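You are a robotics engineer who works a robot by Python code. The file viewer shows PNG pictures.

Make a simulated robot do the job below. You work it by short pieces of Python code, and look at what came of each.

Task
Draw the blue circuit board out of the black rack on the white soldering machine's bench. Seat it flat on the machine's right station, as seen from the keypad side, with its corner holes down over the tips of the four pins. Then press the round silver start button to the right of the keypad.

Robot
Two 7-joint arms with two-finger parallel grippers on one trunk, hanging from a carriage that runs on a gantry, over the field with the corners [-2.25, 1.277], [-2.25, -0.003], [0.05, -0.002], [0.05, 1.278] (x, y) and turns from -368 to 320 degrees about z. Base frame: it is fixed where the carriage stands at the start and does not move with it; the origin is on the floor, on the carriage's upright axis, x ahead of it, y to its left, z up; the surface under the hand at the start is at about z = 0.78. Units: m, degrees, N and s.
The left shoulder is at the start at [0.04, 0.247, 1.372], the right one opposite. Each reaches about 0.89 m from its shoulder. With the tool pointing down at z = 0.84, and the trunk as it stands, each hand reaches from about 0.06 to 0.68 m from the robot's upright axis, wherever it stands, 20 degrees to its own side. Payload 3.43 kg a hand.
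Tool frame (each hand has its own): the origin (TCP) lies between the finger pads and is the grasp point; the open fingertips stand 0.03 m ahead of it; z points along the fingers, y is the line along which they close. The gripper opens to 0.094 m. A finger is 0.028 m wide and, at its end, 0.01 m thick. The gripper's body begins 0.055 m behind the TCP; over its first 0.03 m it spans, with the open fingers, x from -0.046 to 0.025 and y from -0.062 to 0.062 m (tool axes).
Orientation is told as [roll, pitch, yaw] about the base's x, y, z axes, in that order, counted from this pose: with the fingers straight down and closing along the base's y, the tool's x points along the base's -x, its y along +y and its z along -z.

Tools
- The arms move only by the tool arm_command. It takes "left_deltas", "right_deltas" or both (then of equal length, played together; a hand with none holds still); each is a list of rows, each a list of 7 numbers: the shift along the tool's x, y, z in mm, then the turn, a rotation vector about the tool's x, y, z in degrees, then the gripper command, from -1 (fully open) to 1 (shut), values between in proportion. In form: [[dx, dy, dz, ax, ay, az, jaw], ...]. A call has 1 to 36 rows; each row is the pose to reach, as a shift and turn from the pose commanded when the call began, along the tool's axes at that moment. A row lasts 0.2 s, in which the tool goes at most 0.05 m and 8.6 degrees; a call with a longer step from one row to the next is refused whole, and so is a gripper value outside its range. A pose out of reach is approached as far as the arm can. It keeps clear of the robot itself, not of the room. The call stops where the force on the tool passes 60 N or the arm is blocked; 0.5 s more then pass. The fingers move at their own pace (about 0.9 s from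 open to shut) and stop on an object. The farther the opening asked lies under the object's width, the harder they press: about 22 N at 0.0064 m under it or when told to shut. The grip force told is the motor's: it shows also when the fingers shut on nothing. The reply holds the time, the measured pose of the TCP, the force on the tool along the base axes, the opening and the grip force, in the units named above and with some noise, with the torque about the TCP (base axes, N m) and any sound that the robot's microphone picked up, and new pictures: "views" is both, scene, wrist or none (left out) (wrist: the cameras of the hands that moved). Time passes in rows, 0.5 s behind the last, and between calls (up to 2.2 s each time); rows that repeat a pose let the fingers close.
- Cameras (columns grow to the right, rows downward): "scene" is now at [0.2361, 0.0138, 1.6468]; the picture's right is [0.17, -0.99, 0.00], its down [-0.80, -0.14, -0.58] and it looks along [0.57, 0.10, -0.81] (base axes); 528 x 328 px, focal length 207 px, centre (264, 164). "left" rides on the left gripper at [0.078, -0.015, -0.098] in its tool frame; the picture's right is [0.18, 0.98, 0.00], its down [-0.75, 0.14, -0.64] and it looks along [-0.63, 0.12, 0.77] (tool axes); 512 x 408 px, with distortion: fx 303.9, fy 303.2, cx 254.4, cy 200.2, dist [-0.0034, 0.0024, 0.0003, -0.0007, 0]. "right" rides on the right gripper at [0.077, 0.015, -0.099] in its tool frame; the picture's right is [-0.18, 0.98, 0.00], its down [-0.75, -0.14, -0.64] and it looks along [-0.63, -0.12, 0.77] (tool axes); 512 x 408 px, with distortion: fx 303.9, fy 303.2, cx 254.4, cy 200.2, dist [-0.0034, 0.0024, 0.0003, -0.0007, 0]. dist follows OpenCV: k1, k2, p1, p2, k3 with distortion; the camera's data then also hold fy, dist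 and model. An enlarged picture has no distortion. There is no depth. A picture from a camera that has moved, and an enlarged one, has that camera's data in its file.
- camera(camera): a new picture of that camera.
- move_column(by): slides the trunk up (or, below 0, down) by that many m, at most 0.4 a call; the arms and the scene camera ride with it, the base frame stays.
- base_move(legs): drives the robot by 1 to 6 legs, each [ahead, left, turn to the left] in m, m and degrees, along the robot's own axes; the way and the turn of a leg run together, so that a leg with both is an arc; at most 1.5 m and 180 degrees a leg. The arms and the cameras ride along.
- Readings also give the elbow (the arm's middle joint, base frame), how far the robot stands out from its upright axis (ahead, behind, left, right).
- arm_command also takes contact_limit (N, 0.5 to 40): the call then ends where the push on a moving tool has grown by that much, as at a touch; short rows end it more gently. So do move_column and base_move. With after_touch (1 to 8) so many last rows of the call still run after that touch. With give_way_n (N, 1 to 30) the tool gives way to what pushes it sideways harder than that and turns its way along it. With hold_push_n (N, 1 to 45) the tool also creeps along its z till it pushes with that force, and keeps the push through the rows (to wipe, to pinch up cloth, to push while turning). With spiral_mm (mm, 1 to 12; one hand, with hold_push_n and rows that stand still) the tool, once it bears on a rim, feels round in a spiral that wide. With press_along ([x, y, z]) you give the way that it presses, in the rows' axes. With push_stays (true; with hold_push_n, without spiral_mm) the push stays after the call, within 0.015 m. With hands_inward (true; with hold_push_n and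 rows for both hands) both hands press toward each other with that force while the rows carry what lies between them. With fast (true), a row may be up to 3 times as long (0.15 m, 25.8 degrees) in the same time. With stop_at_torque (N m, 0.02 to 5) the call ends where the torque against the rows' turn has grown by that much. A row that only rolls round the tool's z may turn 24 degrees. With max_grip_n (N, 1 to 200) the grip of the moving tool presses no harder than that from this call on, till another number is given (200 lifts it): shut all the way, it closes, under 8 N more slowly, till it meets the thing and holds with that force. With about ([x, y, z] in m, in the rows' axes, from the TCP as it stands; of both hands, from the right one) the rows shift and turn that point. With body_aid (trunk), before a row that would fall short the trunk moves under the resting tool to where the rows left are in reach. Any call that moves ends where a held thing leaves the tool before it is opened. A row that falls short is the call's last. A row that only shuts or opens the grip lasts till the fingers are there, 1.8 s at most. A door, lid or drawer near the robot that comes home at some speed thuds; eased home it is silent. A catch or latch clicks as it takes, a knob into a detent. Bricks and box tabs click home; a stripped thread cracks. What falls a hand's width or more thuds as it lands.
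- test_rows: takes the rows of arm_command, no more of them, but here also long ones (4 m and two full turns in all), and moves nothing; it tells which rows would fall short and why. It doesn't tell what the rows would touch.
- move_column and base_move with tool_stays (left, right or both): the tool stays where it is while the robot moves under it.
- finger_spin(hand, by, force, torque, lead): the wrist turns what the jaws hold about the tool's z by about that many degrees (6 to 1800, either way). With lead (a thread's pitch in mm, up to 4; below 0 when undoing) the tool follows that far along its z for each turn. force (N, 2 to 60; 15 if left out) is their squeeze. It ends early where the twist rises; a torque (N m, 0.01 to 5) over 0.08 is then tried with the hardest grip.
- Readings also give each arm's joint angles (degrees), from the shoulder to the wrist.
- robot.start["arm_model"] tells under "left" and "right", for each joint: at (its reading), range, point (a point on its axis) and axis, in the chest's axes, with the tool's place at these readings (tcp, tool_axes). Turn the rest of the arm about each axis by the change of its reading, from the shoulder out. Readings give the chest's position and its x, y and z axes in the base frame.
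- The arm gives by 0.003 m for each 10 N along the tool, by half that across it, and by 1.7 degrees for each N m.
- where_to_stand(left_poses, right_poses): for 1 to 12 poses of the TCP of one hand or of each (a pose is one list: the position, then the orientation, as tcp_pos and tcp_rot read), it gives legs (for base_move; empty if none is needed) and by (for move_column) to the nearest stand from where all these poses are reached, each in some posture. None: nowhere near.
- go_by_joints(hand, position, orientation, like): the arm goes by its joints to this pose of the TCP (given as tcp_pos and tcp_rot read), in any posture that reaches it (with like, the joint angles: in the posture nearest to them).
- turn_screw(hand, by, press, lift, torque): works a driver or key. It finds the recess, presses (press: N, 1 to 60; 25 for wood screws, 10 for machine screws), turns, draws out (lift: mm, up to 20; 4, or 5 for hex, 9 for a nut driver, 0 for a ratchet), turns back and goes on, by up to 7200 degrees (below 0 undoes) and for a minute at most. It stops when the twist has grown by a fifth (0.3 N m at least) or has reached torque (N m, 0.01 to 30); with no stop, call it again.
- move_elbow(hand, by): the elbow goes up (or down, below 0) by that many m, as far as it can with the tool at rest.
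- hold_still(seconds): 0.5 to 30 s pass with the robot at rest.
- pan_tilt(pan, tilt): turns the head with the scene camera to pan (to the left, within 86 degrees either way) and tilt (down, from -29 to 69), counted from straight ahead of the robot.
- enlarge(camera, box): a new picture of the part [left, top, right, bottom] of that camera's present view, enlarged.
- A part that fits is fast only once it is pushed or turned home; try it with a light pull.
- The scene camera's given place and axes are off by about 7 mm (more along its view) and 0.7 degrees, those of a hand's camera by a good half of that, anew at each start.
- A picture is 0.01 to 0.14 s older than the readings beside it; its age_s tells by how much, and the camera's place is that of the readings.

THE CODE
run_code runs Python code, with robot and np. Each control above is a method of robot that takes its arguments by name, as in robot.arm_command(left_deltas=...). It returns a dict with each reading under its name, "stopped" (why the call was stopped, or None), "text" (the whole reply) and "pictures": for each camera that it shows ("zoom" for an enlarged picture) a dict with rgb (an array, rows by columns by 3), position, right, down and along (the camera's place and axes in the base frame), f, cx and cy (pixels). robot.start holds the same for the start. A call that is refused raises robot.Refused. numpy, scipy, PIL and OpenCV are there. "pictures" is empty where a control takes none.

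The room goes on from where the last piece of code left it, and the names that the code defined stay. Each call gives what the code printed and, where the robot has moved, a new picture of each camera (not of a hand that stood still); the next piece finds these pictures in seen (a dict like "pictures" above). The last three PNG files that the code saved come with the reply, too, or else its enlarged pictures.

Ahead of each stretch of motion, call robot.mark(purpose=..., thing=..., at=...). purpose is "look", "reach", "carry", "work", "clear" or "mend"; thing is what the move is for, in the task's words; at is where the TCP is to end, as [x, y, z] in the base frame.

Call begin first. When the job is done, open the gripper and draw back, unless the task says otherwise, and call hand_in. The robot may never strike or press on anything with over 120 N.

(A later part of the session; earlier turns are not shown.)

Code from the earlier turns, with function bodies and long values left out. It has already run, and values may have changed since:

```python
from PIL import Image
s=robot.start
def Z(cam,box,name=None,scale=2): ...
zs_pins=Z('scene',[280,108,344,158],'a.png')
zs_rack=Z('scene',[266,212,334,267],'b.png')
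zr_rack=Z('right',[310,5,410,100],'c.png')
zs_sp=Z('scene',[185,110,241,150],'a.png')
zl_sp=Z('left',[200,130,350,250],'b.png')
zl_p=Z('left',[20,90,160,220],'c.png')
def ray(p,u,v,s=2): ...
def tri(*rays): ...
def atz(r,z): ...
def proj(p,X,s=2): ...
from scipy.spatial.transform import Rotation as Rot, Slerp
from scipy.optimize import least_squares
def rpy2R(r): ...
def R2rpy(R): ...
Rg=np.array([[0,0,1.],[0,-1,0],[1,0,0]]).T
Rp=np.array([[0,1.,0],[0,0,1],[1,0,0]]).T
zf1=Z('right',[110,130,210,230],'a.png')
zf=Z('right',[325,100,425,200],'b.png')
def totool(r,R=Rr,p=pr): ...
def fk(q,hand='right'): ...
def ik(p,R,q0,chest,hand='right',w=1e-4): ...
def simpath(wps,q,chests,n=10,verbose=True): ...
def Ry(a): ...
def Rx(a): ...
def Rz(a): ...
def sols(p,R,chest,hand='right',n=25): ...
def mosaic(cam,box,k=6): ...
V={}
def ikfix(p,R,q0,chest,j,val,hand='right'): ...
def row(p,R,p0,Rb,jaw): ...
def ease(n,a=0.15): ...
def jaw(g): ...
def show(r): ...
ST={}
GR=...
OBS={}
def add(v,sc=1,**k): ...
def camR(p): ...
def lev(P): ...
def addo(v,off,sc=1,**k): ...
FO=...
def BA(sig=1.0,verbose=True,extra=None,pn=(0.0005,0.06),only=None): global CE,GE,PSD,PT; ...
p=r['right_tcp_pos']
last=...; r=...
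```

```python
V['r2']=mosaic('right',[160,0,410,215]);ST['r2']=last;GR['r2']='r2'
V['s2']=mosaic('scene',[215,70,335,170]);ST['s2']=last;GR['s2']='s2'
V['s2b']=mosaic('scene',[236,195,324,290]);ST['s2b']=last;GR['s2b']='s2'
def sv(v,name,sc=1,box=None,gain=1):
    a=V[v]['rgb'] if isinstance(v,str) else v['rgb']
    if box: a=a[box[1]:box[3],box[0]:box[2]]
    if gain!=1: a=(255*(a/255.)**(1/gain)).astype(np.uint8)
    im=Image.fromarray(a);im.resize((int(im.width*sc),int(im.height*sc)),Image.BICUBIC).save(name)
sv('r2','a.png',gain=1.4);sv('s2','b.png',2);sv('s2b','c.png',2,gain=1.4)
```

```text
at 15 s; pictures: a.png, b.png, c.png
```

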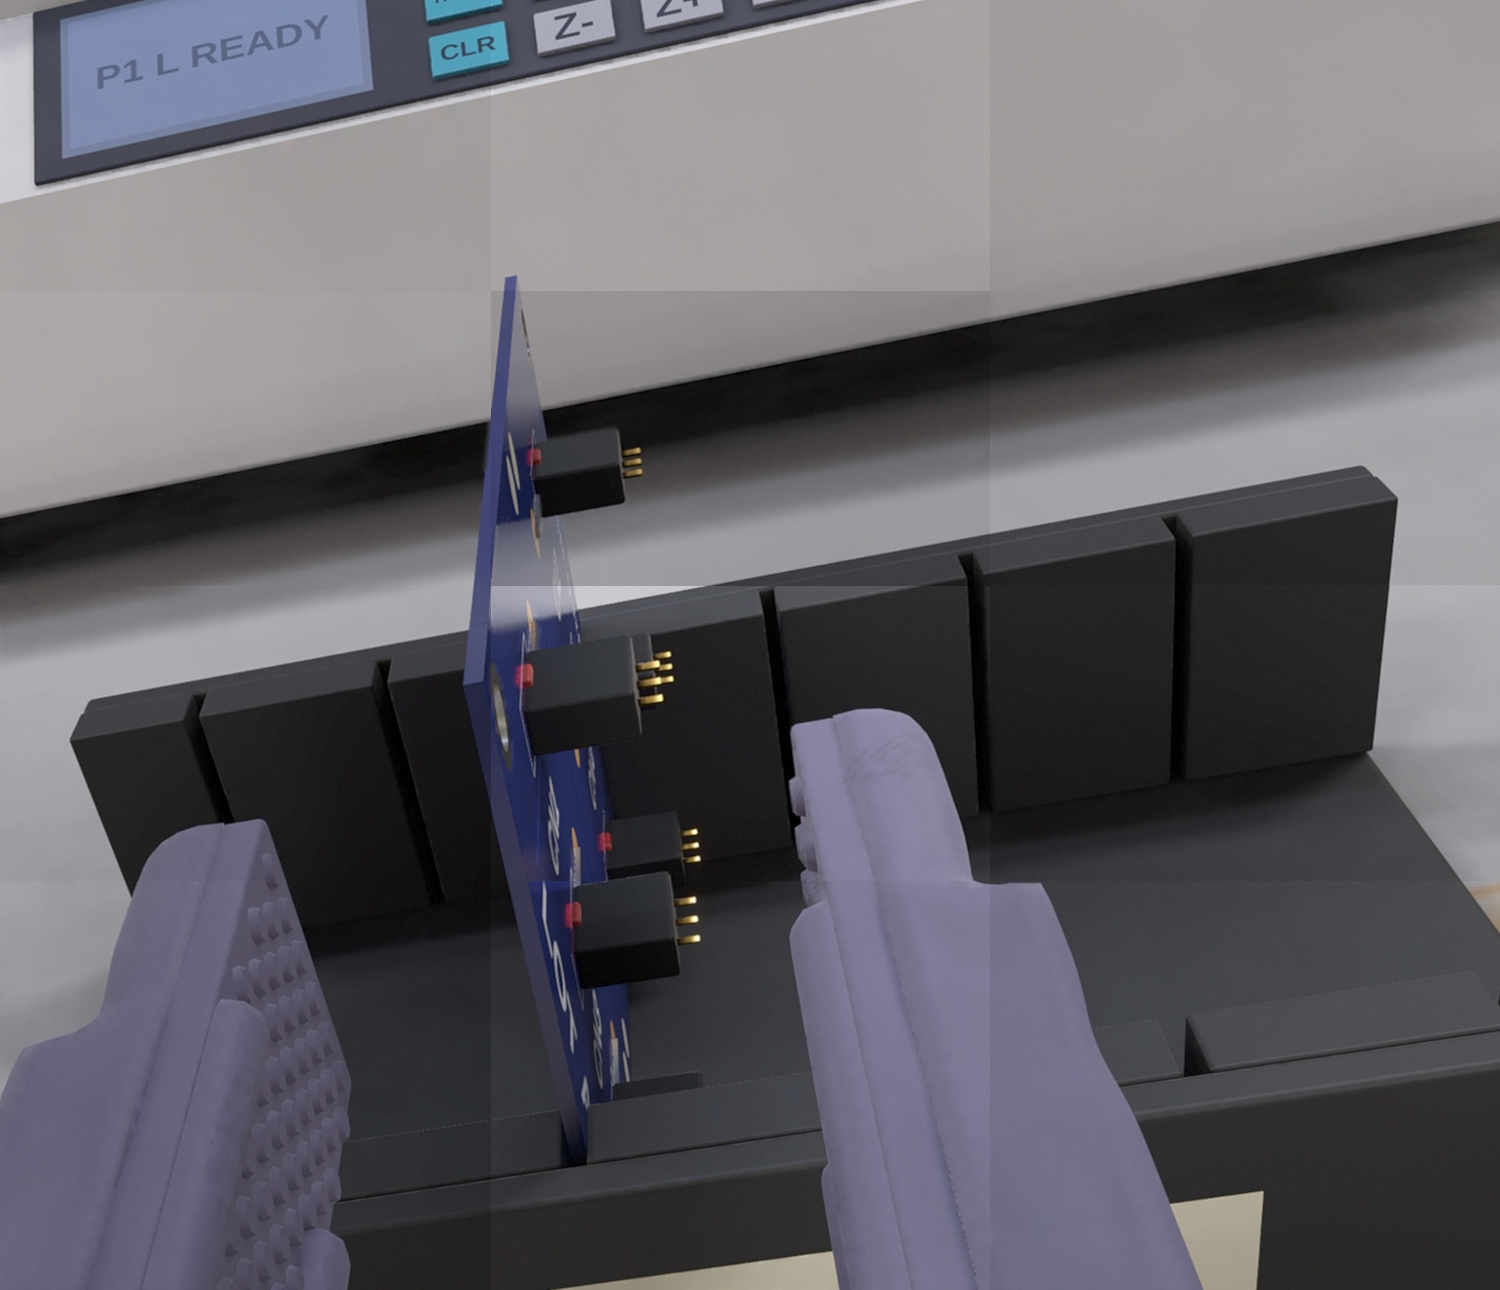

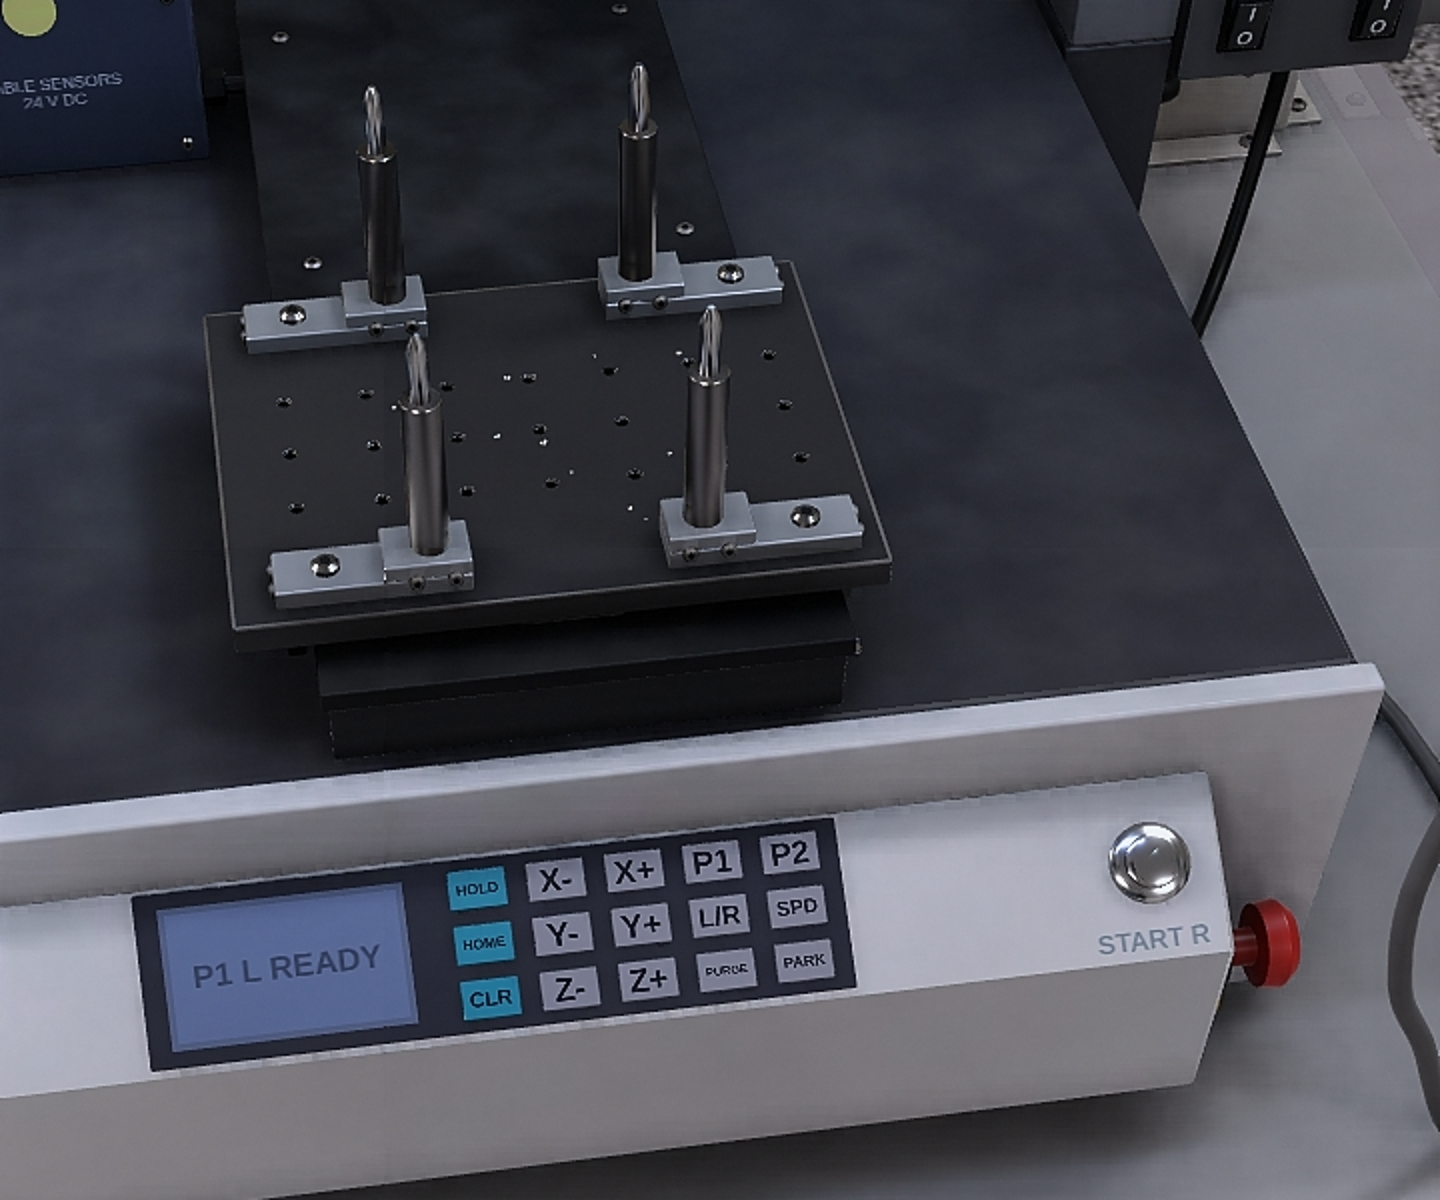

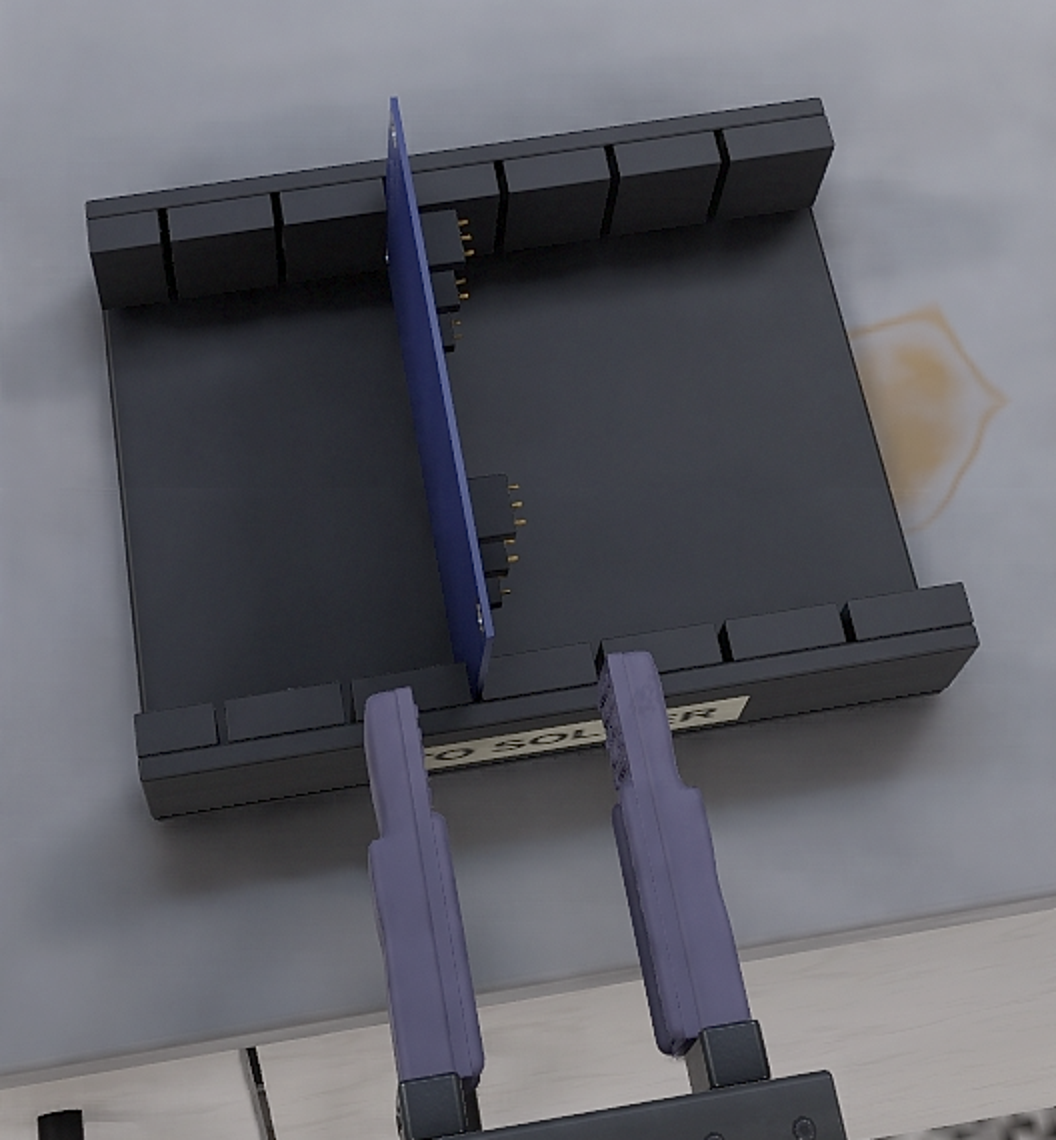

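```python
add('r2',bN=(473.5,684),bF=(511,276.5),rFL=(90,701),rFR=(1364,465),kBL=(35,184),cpN=(662,698),cpF=(641,451),slotN=(574,1165))
add('zr_rack',2,cpN=(469,262),cpF=(461,631),slotN=(506,51))
add('s2b',2,bF=(394,97),bN=(490,636),rFL=(86,202),rFR=(821,98),rNR=(978,643),cpN=(525,521),cpF=(468,222),slotN=(477,700))
add('s2',2,tFL=(372,87),tBR=(639,63),tFR=(711,306),kTL=(132,897),kTR=(834,817),kBL=(151,1071),kBR=(857,986),btn=(1149,862),pTR=(1207,771),pBR=(1232,951),plFL=(233,629),plFR=(891,559),plBL=(204,316),plBR=(791,261),sFL=(421,402),sFR=(709,373),sBL=(377,151),sBR=(638,128))
add('s2',2,tBL=(372,87),tFL=(415,333))
FO+=[('s2b',last,1,-1,np.array((410,687))/2),('s2b',last,1,1,np.array((607,654))/2),('r2',last,1,-1,np.array((267,819))),('r2',last,1,1,np.array((792,726)))]
def lev2(P):
    o=list(lev(P))
    return np.array(o)
BA(extra=lev2,only=('b','t','s','r','k','h','c'),pn=(0.0008,0.08))
p2=np.array(last['right_tcp_pos']);R2=rpy2R(last['right_tcp_rot']);print(R2)
def campose(v,grp=True):
    e=CE[GR[v][0]]+(GE[GR[v]] if grp and GR[v] in GE else 0);R=camR(V[v])
    return V[v]['position']+R@e[:3],R@Rot.from_rotvec(e[3:],degrees=True).as_matrix()
def cray(v,uv,grp=True):
    o,R=campose(v,grp);p=V[v];d=R@[(uv[0]-p['cx'])/p['f'],(uv[1]-p['cy'])/p['f'],1];return o,d/np.linalg.norm(d)
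def cproj(v,X,grp=True):
    o,R=campose(v,grp);p=V[v];d=R.T@(np.array(X)-o);return d[:2]/d[2]*p['f']+[p['cx'],p['cy']]
for n in ('bN','bF','cpN','slotN'): print(n,R2.T@(PT[n]-p2))
for v in ('r0','r1','r2'):
    st=ST[v];R=rpy2R(st['right_tcp_rot']);print(R.T@(V[v]['position']-st['right_tcp_pos']),Rot.from_matrix(R.T@camR(V[v])).as_rotvec(degrees=True))
for uv in [(527,712),(579,950)]:
    o,d=cray('r2',uv);print('conn base',o+d*(PT['bN'][1]-0.0008-o[1])/d[1])
o,d=cray('zr_rack',(541/2,232/2));print('conn near',o+d*(PT['bN'][1]-0.0008-o[1])/d[1])
```

```text
F [0.0139 0.0007 0.0296] rms 0.6146704597815555 {('zf', 'f', -1, 1): [-0.6, -4.5], ('r1', 'f', 1, 1): [3.2, 0.3], ('r2', 'f', 1, 1): [-3.3, -0.5]}
s [ 2.5626 -2.5613 18.0953  0.6443  0.1159  0.6338] sd [1.1  1.68 1.23 0.12 0.09 0.09]
r [ 1.0551  0.6156 -6.433  -0.0914 -0.0474  0.2396] sd [0.62 0.67 0.93 0.07 0.06 0.08]
l [ 2.1033  4.0565 -1.3402 -0.3174 -0.0006 -0.3123] sd [1.39 1.94 1.36 0.19 0.13 0.12]
l0 [ 0.08  0.15 -0.02 -0.01 -0.   -0.01]
r0 [0.13 0.37 0.47 0.01 0.06 0.08]
r1 [ 1.48  0.23  0.33  0.04 -0.02  0.02]
r2 [-1.73 -0.59 -1.04 -0.05 -0.04 -0.09]
s0 [0.38 0.04 0.39 0.01 0.02 0.01]
s1 [-0.11  0.17 -0.06  0.   -0.   -0.01]
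s2 [-0.23 -0.24 -0.26 -0.01 -0.01  0.01]
bF [ 0.5639 -0.0665  0.8772] [0.8 0.3 0.5]
bN [ 0.4346 -0.0662  0.877 ] [0.7 0.2 0.4]
btn [ 0.7741 -0.2546  0.8879] [1.2 0.5 0.8]
btnL [0.7751 0.3594 0.8879] [1.4 1.1 0.8]
cpF [ 0.5364 -0.0806  0.86  ] [0.8 0.2 0.5]
cpN [ 0.4627 -0.0803  0.86  ] [0.8 0.2 0.5]
hBL [0.9706 0.416  0.9279] [1.9 1.5 0.9]
hBR [0.973  0.3383 0.9279] [1.8 1.3 0.9]
hFL [0.8526 0.4122 0.9279] [1.6 1.3 0.9]
hFR [0.8553 0.3345 0.9279] [1.5 1.1 0.8]
kBL [0.7519 0.0475 0.8734] [1.1 0.6 0.7]
kBR [ 0.7515 -0.161   0.8732] [1.1 0.5 0.8]
kTL [0.7957 0.0477 0.9004] [1.2 0.6 0.8]
kTR [ 0.7951 -0.1611  0.9007] [1.2 0.5 0.8]
rFL [0.5705 0.0137 0.8271] [0.8 0.3 0.6]
rFR [ 0.5704 -0.1848  0.8271] [0.8 0.3 0.6]
rNR [ 0.4283 -0.1847  0.827 ] [0.7 0.3 0.7]
sBL [ 0.9579 -0.0498  1.0288] [1.7 0.8 0.8]
sBR [ 0.9579 -0.1273  1.0287] [1.7 0.8 0.8]
sFL [ 0.8414 -0.0501  1.0288] [1.4 0.6 0.7]
sFR [ 0.8419 -0.1274  1.0287] [1.3 0.6 0.7]
slotN [ 0.4334 -0.0652  0.8268] [0.8 0.2 0.6]
tBL [ 0.96   -0.0502  1.0482] [1.6 0.8 0.7]
tBR [ 0.9598 -0.1277  1.0484] [1.6 0.8 0.8]
tFL [ 0.8422 -0.0498  1.0483] [1.3 0.6 0.7]
tFR [ 0.8424 -0.1275  1.0484] [1.2 0.6 0.7]
[[-0.0002 -0.      1.    ]
 [ 0.0017 -1.      0.    ]
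 [ 1.      0.0017  0.0002]]
bN [ 0.0197 -0.0029  0.0351]
bF [ 0.0199 -0.0027  0.1644]
cpN [0.0027 0.0111 0.0632]
slotN [-0.0305 -0.0041  0.0339]
[ 0.0776  0.0143 -0.1001] [-28.8507 -34.91    95.9967]
[ 0.0773  0.0129 -0.0992] [-28.9309 -35.0536  95.9434]
[ 0.0758  0.0161 -0.1002] [-28.9465 -34.9069  96.175 ]
conn base [ 0.462  -0.067   0.8614]
conn base [ 0.4621 -0.067   0.8334]
conn near [ 0.4595 -0.067   0.8614]
at 15 s; pictures: none, as the robot has not moved
```

```python
Rnom=Rot.from_matrix([rpy2R(ST[v]['right_tcp_rot']).T@camR(V[v]) for v in ('r0','r1','r2')]).mean().as_matrix()
Rtc0=Rnom@Rot.from_rotvec(CE['r'][3:],degrees=True).as_matrix()
def fres(x):
    R=Rtc0@Rot.from_rotvec(x[3:6],degrees=True).as_matrix();o=x[:3]/1000;F=x[6:]/1000
    out=list(x[3:6]/0.08)+[(x[6]-13.9)/0.4,(x[7]-0.3)/0.7,(x[8]-30)/0.4]
    for v,st,sx,sy,uv in FO:
        if GR[v][0]!='r':continue
        d=R.T@(np.array([sx*F[0],sy*(st['right_finger_gap']/2+F[1]),F[2]])-o);p=V[v]
        out+=list((d[:2]/d[2]*p['f']+[p['cx'],p['cy']]-uv)/2)
    o0=np.array([0.077,0.0147,-0.0994])+Rnom@CE['r'][:3]
    out+=list((o-o0)/0.001)
    return np.array(out)
rr=least_squares(fres,[80,15,-104,0,0,0,14,0,30]);print(rr.x,np.round(rr.fun,1))
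otc=rr.x[:3]/1000;Rtc=Rtc0@Rot.from_rotvec(rr.x[3:6],degrees=True).as_matrix()
def toolpose(v):
    o,R=campose(v);Rt=R@Rtc.T;return o-Rt@otc,Rt
for v in ('r0','r1','r2'):
    p,R=toolpose(v);print(v,p,ST[v]['right_tcp_pos'],Rot.from_matrix(R@rpy2R(ST[v]['right_tcp_rot']).T).as_rotvec(degrees=True))
p2,R2=toolpose('r2');print(R2)
for n in ('bN','bF','cpN','slotN'): print(n,R2.T@(PT[n]-p2))
```

```text
[  80.3183   16.0487 -104.6744    0.0047    0.0208   -0.0548   14.0205
    0.6326   29.9918] [ 0.1  0.3 -0.7  0.3  0.5 -0.  -0.2 -0.5  0.9  0.1  0.1  0.3  0.3 -2.
 -0.8 -0.   1.3  0.7 -0.2  0.4 -0.8 -0.  -0.2  0.4 -0.1 -0.4  0.1]
r0 [ 0.3932 -0.2467  1.3407] [0.3934, -0.2468, 1.3401] [ 0.0894  0.0463 -0.0311]
r1 [ 0.3534 -0.0705  1.0511] [0.3532, -0.0707, 1.0514] [0.0256 0.0472 0.054 ]
r2 [ 0.3982 -0.0694  0.8576] [0.3995, -0.0692, 0.8573] [ 0.113   0.0289 -0.0212]
[[ 0.0003 -0.0004  1.    ]
 [-0.0002 -1.     -0.0004]
 [ 1.     -0.0002 -0.0003]]
bN [ 0.0195 -0.0032  0.0364]
bF [ 0.0197 -0.003   0.1657]
cpN [0.0024 0.0109 0.0645]
slotN [-0.0307 -0.0042  0.0353]
at 15 s; pictures: none, as the robot has not moved
```

```python
robot.mark(purpose='reach',thing='blue circuit board',at=[0.4246,-0.0655,0.846])
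d=np.array([-11.5,-3.9,26.4])
rows=[[*map(float,d*t),0,0,0,float(jaw(0.04-0.02*t))] for t in ease(5,0.3)]
rows+=[[*map(float,d),0,0,0,1.0]]*2
r=robot.arm_command(right_deltas=rows,contact_limit=15);show(r);last=r
V['r3']=mosaic('right',[190,20,340,230]);ST['r3']=last;GR['r3']='r3'
sv('r3','a.png',gain=1.4)
```

```text
stopped None
time_s: 17.6
right_tcp_pos: [0.4263, -0.0653, 0.844]
right_tcp_rot: [140.2, 89.9, -39.7]
right_force: [0.5, 0.6, 0.3]
right_mean force: [0.38, -0.07, -0.08]
right_torque: [0.02, 0.0, 0.02]
right_finger_gap: 0.0013
right_grip_force: 22.3
right_joint angles: [-37.4, -6.6, -30.5, 119.2, 20.3, 10.2, 159.4]
right_elbow: [-0.0957, -0.1913, 0.8948]
right joints allow a turn about the tool's z of: [0.0, -350.0]
trunk travel left (down, up): [-0.33, 0.451]
robot x, y, heading: [0.0417, 0.0012, 0.1]
chest position: [0.0451, 0.002, 1.178]
head pan, tilt: [-8.0, 54.0]
at 18 s; pictures: scene, right, a.png
```

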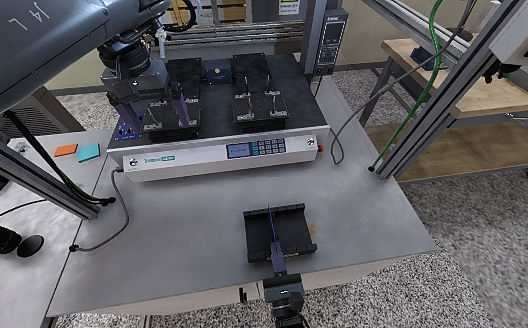

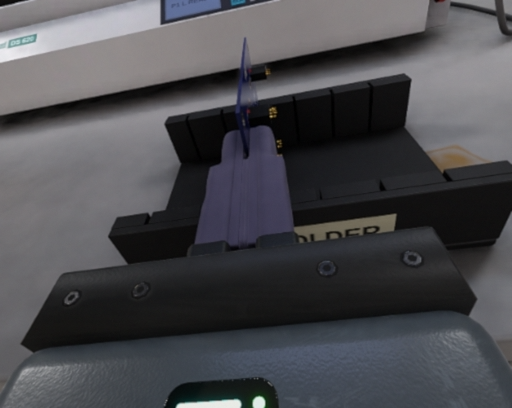

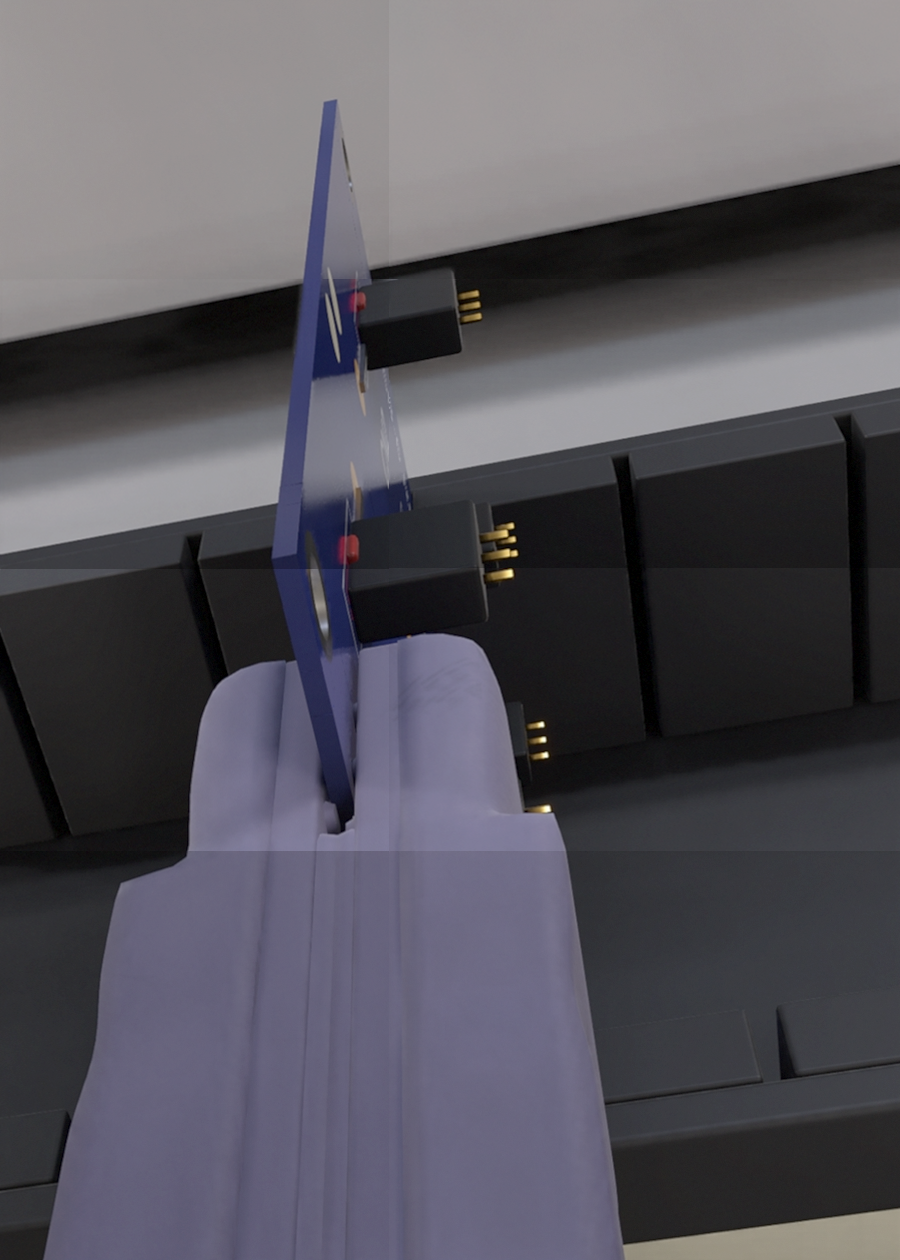

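```python
p3=np.array([0.4250,-0.0655,0.8455])
tst=[row(p3+[0,0,0.06],Rg,p3,Rg,1),row([0.52,-0.07,1.02],Rx(-45)@Rg,p3,Rg,1),row([0.66,-0.075,1.075],Rp,p3,Rg,1),row([0.826,-0.075,1.075],Rp,p3,Rg,1),row([0.826,-0.075,1.028],Rp,p3,Rg,1)]
print(robot.test_rows(right_deltas=[[float(x) for x in a] for a in tst])['text'])
robot.mark(purpose='work',thing='blue circuit board, drawn out of the black rack',at=[0.425,-0.0655,0.9])
rows=[[float(55*t),0,0,0,0,0,1.0] for t in ease(12,0.2)]
r=robot.arm_command(right_deltas=rows,contact_limit=6);show(r);last=r
V['r4']=mosaic('right',[190,20,340,230]);ST['r4']=last;GR['r4']='r4'
V['s4']=mosaic('scene',[236,190,324,290]);ST['s4']=last;GR['s4']='s2'
sv('r4','a.png',gain=1.4);sv('s4','b.png',2,gain=1.4)
```

```text
every row is in reach
stopped None
time_s: 20.5
right_tcp_pos: [0.4261, -0.0659, 0.8995]
right_tcp_rot: [49.2, 89.9, -130.8]
right_force: [0.6, 0.8, -0.6]
right_torque: [-0.01, -0.01, 0.0]
right_finger_gap: 0.0013
right_grip_force: 22.1
right_joint angles: [-37.8, -6.3, -34.8, 127.8, 23.3, 3.4, 154.1]
right_elbow: [-0.1017, -0.1914, 0.8987]
right joints allow a turn about the tool's z of: [10.0, -340.0]
trunk travel left (down, up): [-0.33, 0.451]
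robot x, y, heading: [0.0417, 0.0012, 0.1]
chest position: [0.0451, 0.0019, 1.1776]
head pan, tilt: [-8.0, 54.0]
at 21 s; pictures: scene, right, a.png, b.png
```

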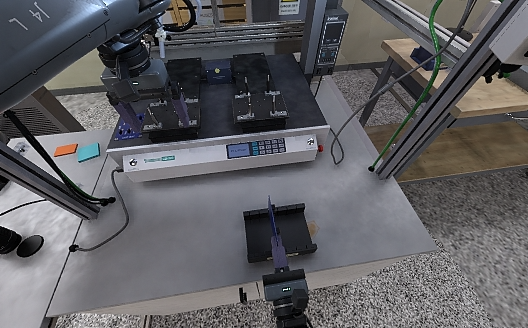

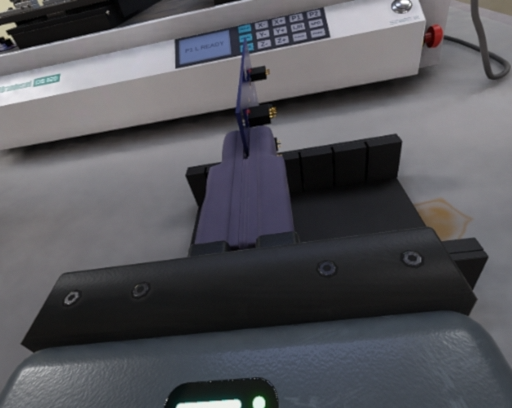

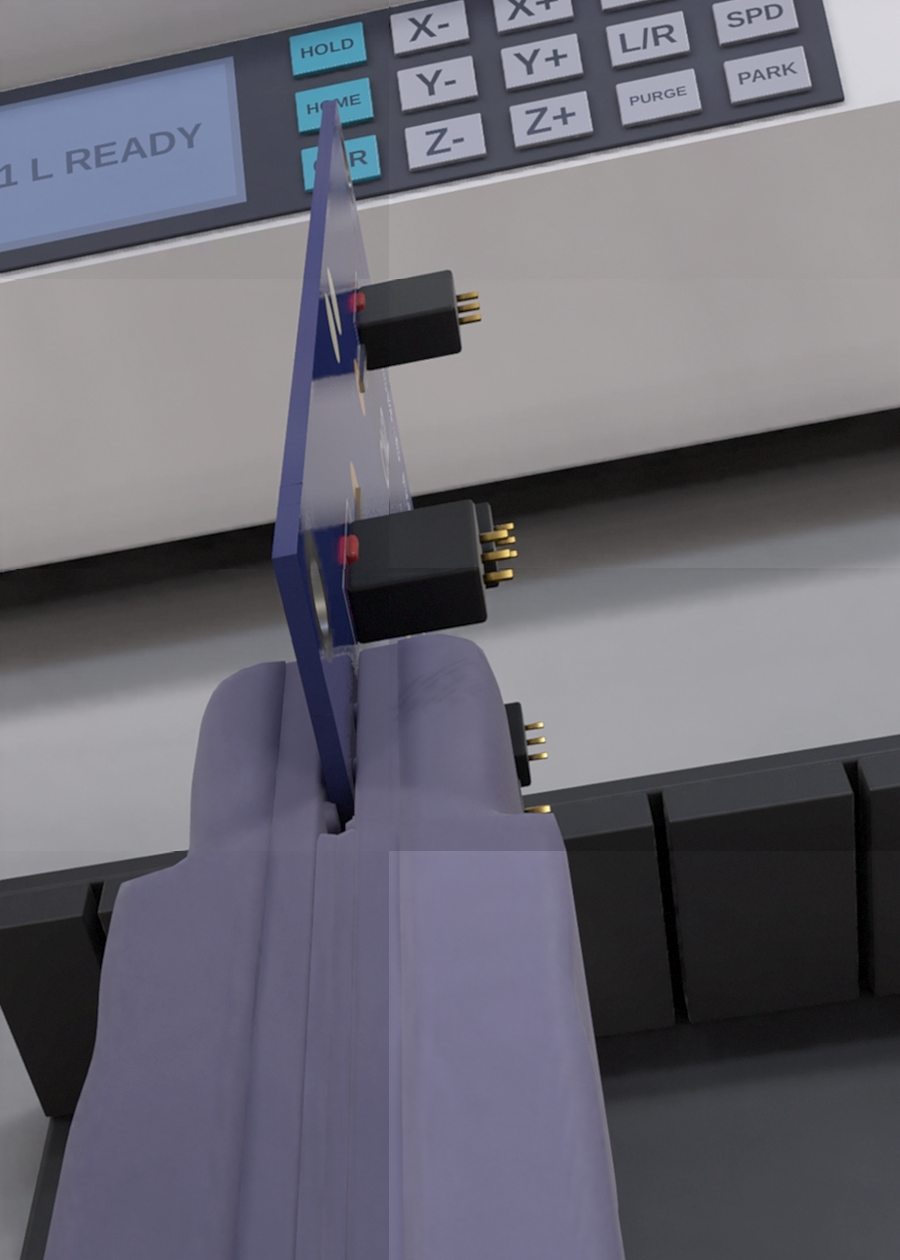

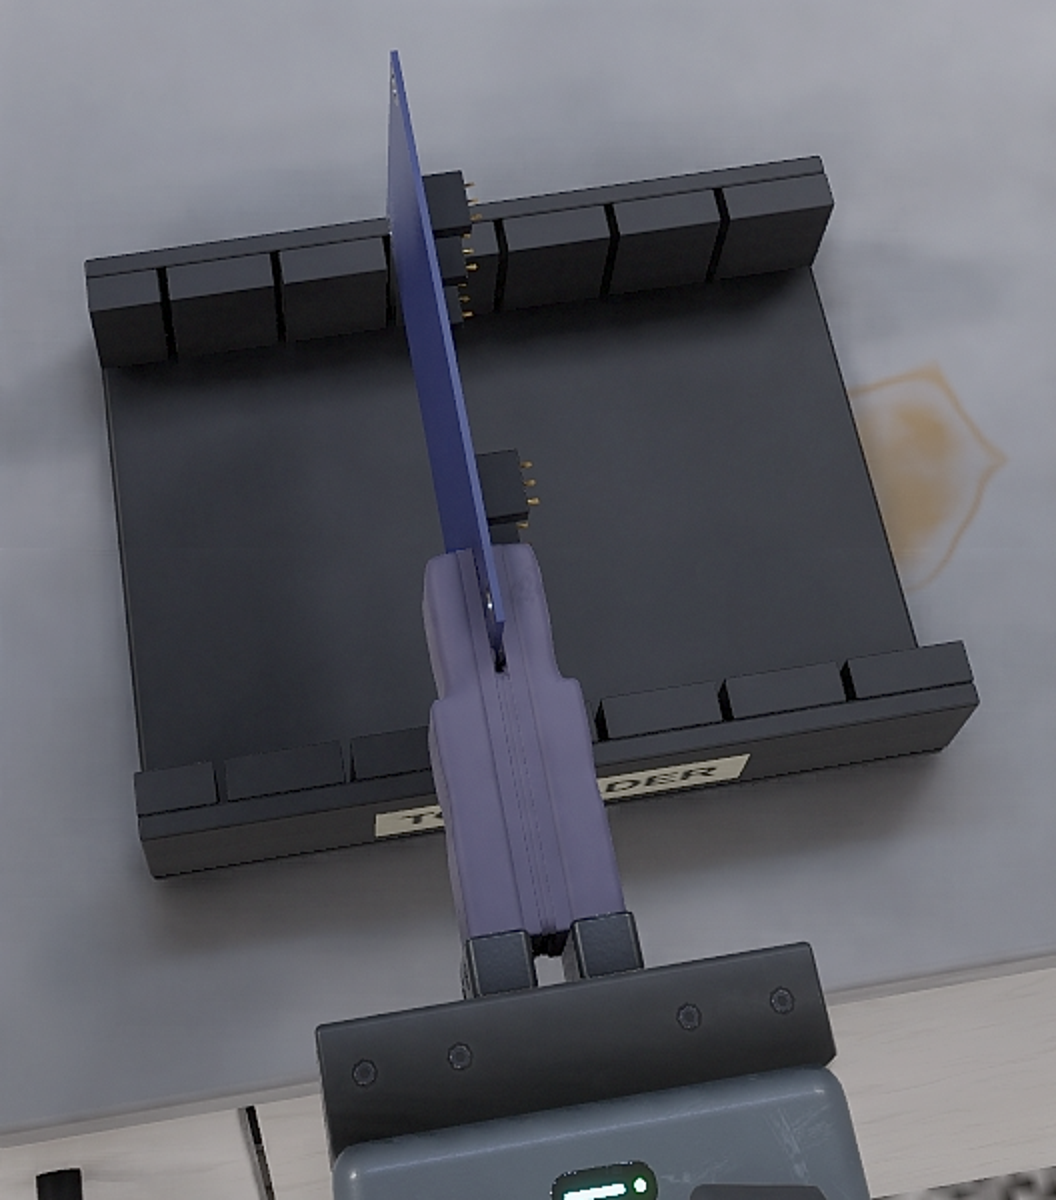

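```python
p4=np.array([0.4253,-0.0656,0.9001]);pe=np.array([0.826,-0.0752,1.069])
def bez(P,n,a=0.2):
    P=[np.array(p,float) for p in P];u=np.linspace(0,1,400)[:,None]
    C=(1-u)**3*P[0]+3*u*(1-u)**2*P[1]+3*u*u*(1-u)*P[2]+u**3*P[3]
    L=np.r_[0,np.cumsum(np.linalg.norm(np.diff(C,axis=0),axis=1))];t=ease(n,a)
    return t,np.array([np.interp(t*L[-1],L,C[:,i]) for i in range(3)]).T
ts,C=bez([p4,[0.43,-0.066,1.07],[0.56,-0.075,1.09],pe],24)
rows=[]
for t,c in zip(ts,C):
    u=np.clip((t-0.02)/0.72,0,1);u=0.7*u+0.3*(3*u*u-2*u**3)
    rows.append([float(x) for x in row(c,Rx(-90*u)@Rg,p4,Rg,1)])
print(np.round(np.c_[C,np.array(rows)[:,5]],3))
tr=robot.test_rows(right_deltas=rows)['text'];print(tr)
if tr.startswith('every row') and C[C[:,0]>0.66,2].min()>1.06:
    robot.mark(purpose='carry',thing='blue circuit board, to the right station',at=[0.826,-0.0752,1.03])
    r=robot.arm_command(right_deltas=rows);show(r);last=r
```

```text
[[  0.425  -0.066   0.903   0.   ]
 [  0.426  -0.066   0.911  -0.149]
 [  0.427  -0.066   0.925  -2.649]
 [  0.43   -0.066   0.943  -6.5  ]
 [  0.436  -0.066   0.967 -11.958]
 [  0.446  -0.067   0.991 -18.36 ]
 [  0.461  -0.068   1.012 -25.216]
 [  0.48   -0.069   1.03  -32.402]
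 [  0.502  -0.069   1.045 -39.796]
 [  0.525  -0.07    1.055 -47.275]
 [  0.55   -0.071   1.063 -54.718]
 [  0.576  -0.072   1.068 -62.   ]
 [  0.602  -0.073   1.072 -69.   ]
 [  0.628  -0.073   1.074 -75.594]
 [  0.654  -0.074   1.075 -81.661]
 [  0.68   -0.074   1.076 -87.077]
 [  0.706  -0.074   1.076 -90.   ]
 [  0.732  -0.075   1.075 -90.   ]
 [  0.758  -0.075   1.074 -90.   ]
 [  0.783  -0.075   1.072 -90.   ]
 [  0.802  -0.075   1.071 -90.   ]
 [  0.815  -0.075   1.07  -90.   ]
 [  0.823  -0.075   1.069 -90.   ]
 [  0.826  -0.075   1.069 -90.   ]]
every row is in reach
stopped None
time_s: 25.6
right_tcp_pos: [0.8254, -0.0747, 1.0688]
right_tcp_rot: [90.0, 0.0, -89.9]
right_force: [0.4, 0.4, -0.8]
right_torque: [0.01, 0.05, -0.01]
right_finger_gap: 0.0013
right_grip_force: 22.2
right_joint angles: [40.2, -7.5, -22.7, 75.7, 24.5, -27.0, 88.0]
right_elbow: [0.3235, -0.1896, 0.9408]
right joints allow a turn about the tool's z of: [40.0, -360.0]
trunk travel left (down, up): [-0.33, 0.451]
robot x, y, heading: [0.0417, 0.0012, 0.1]
chest position: [0.0451, 0.0019, 1.178]
head pan, tilt: [-8.0, 54.0]
at 26 s; pictures: scene, right
```

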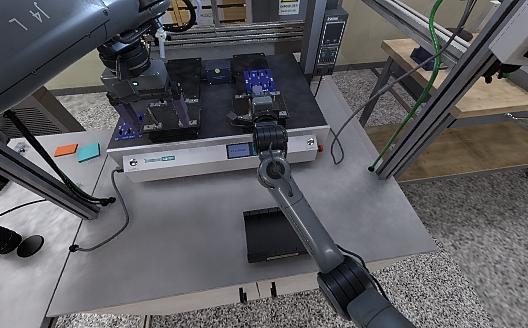

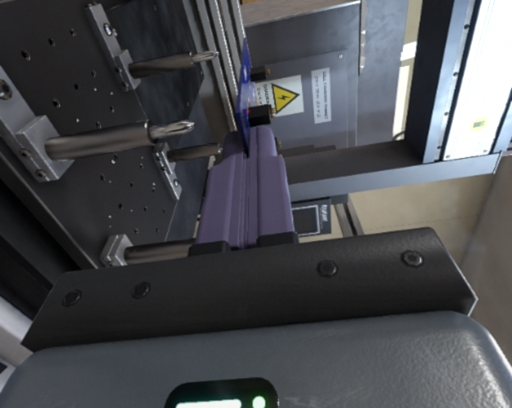

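```python
V['r5']=mosaic('right',[110,20,290,200]);ST['r5']=last;GR['r5']='r5'
V['r5b']=mosaic('right',[0,0,200,270]);ST['r5b']=last;GR['r5b']='r5'
V['s5']=mosaic('scene',[216,60,304,135]);ST['s5']=last;GR['s5']='s5'
sv('r5','a.png',1.4,gain=1.4);sv('s5','b.png',3,gain=1.4);sv('r5b','c.png',1,gain=1.4)
```

```text
at 26 s; pictures: a.png, b.png, c.png
```

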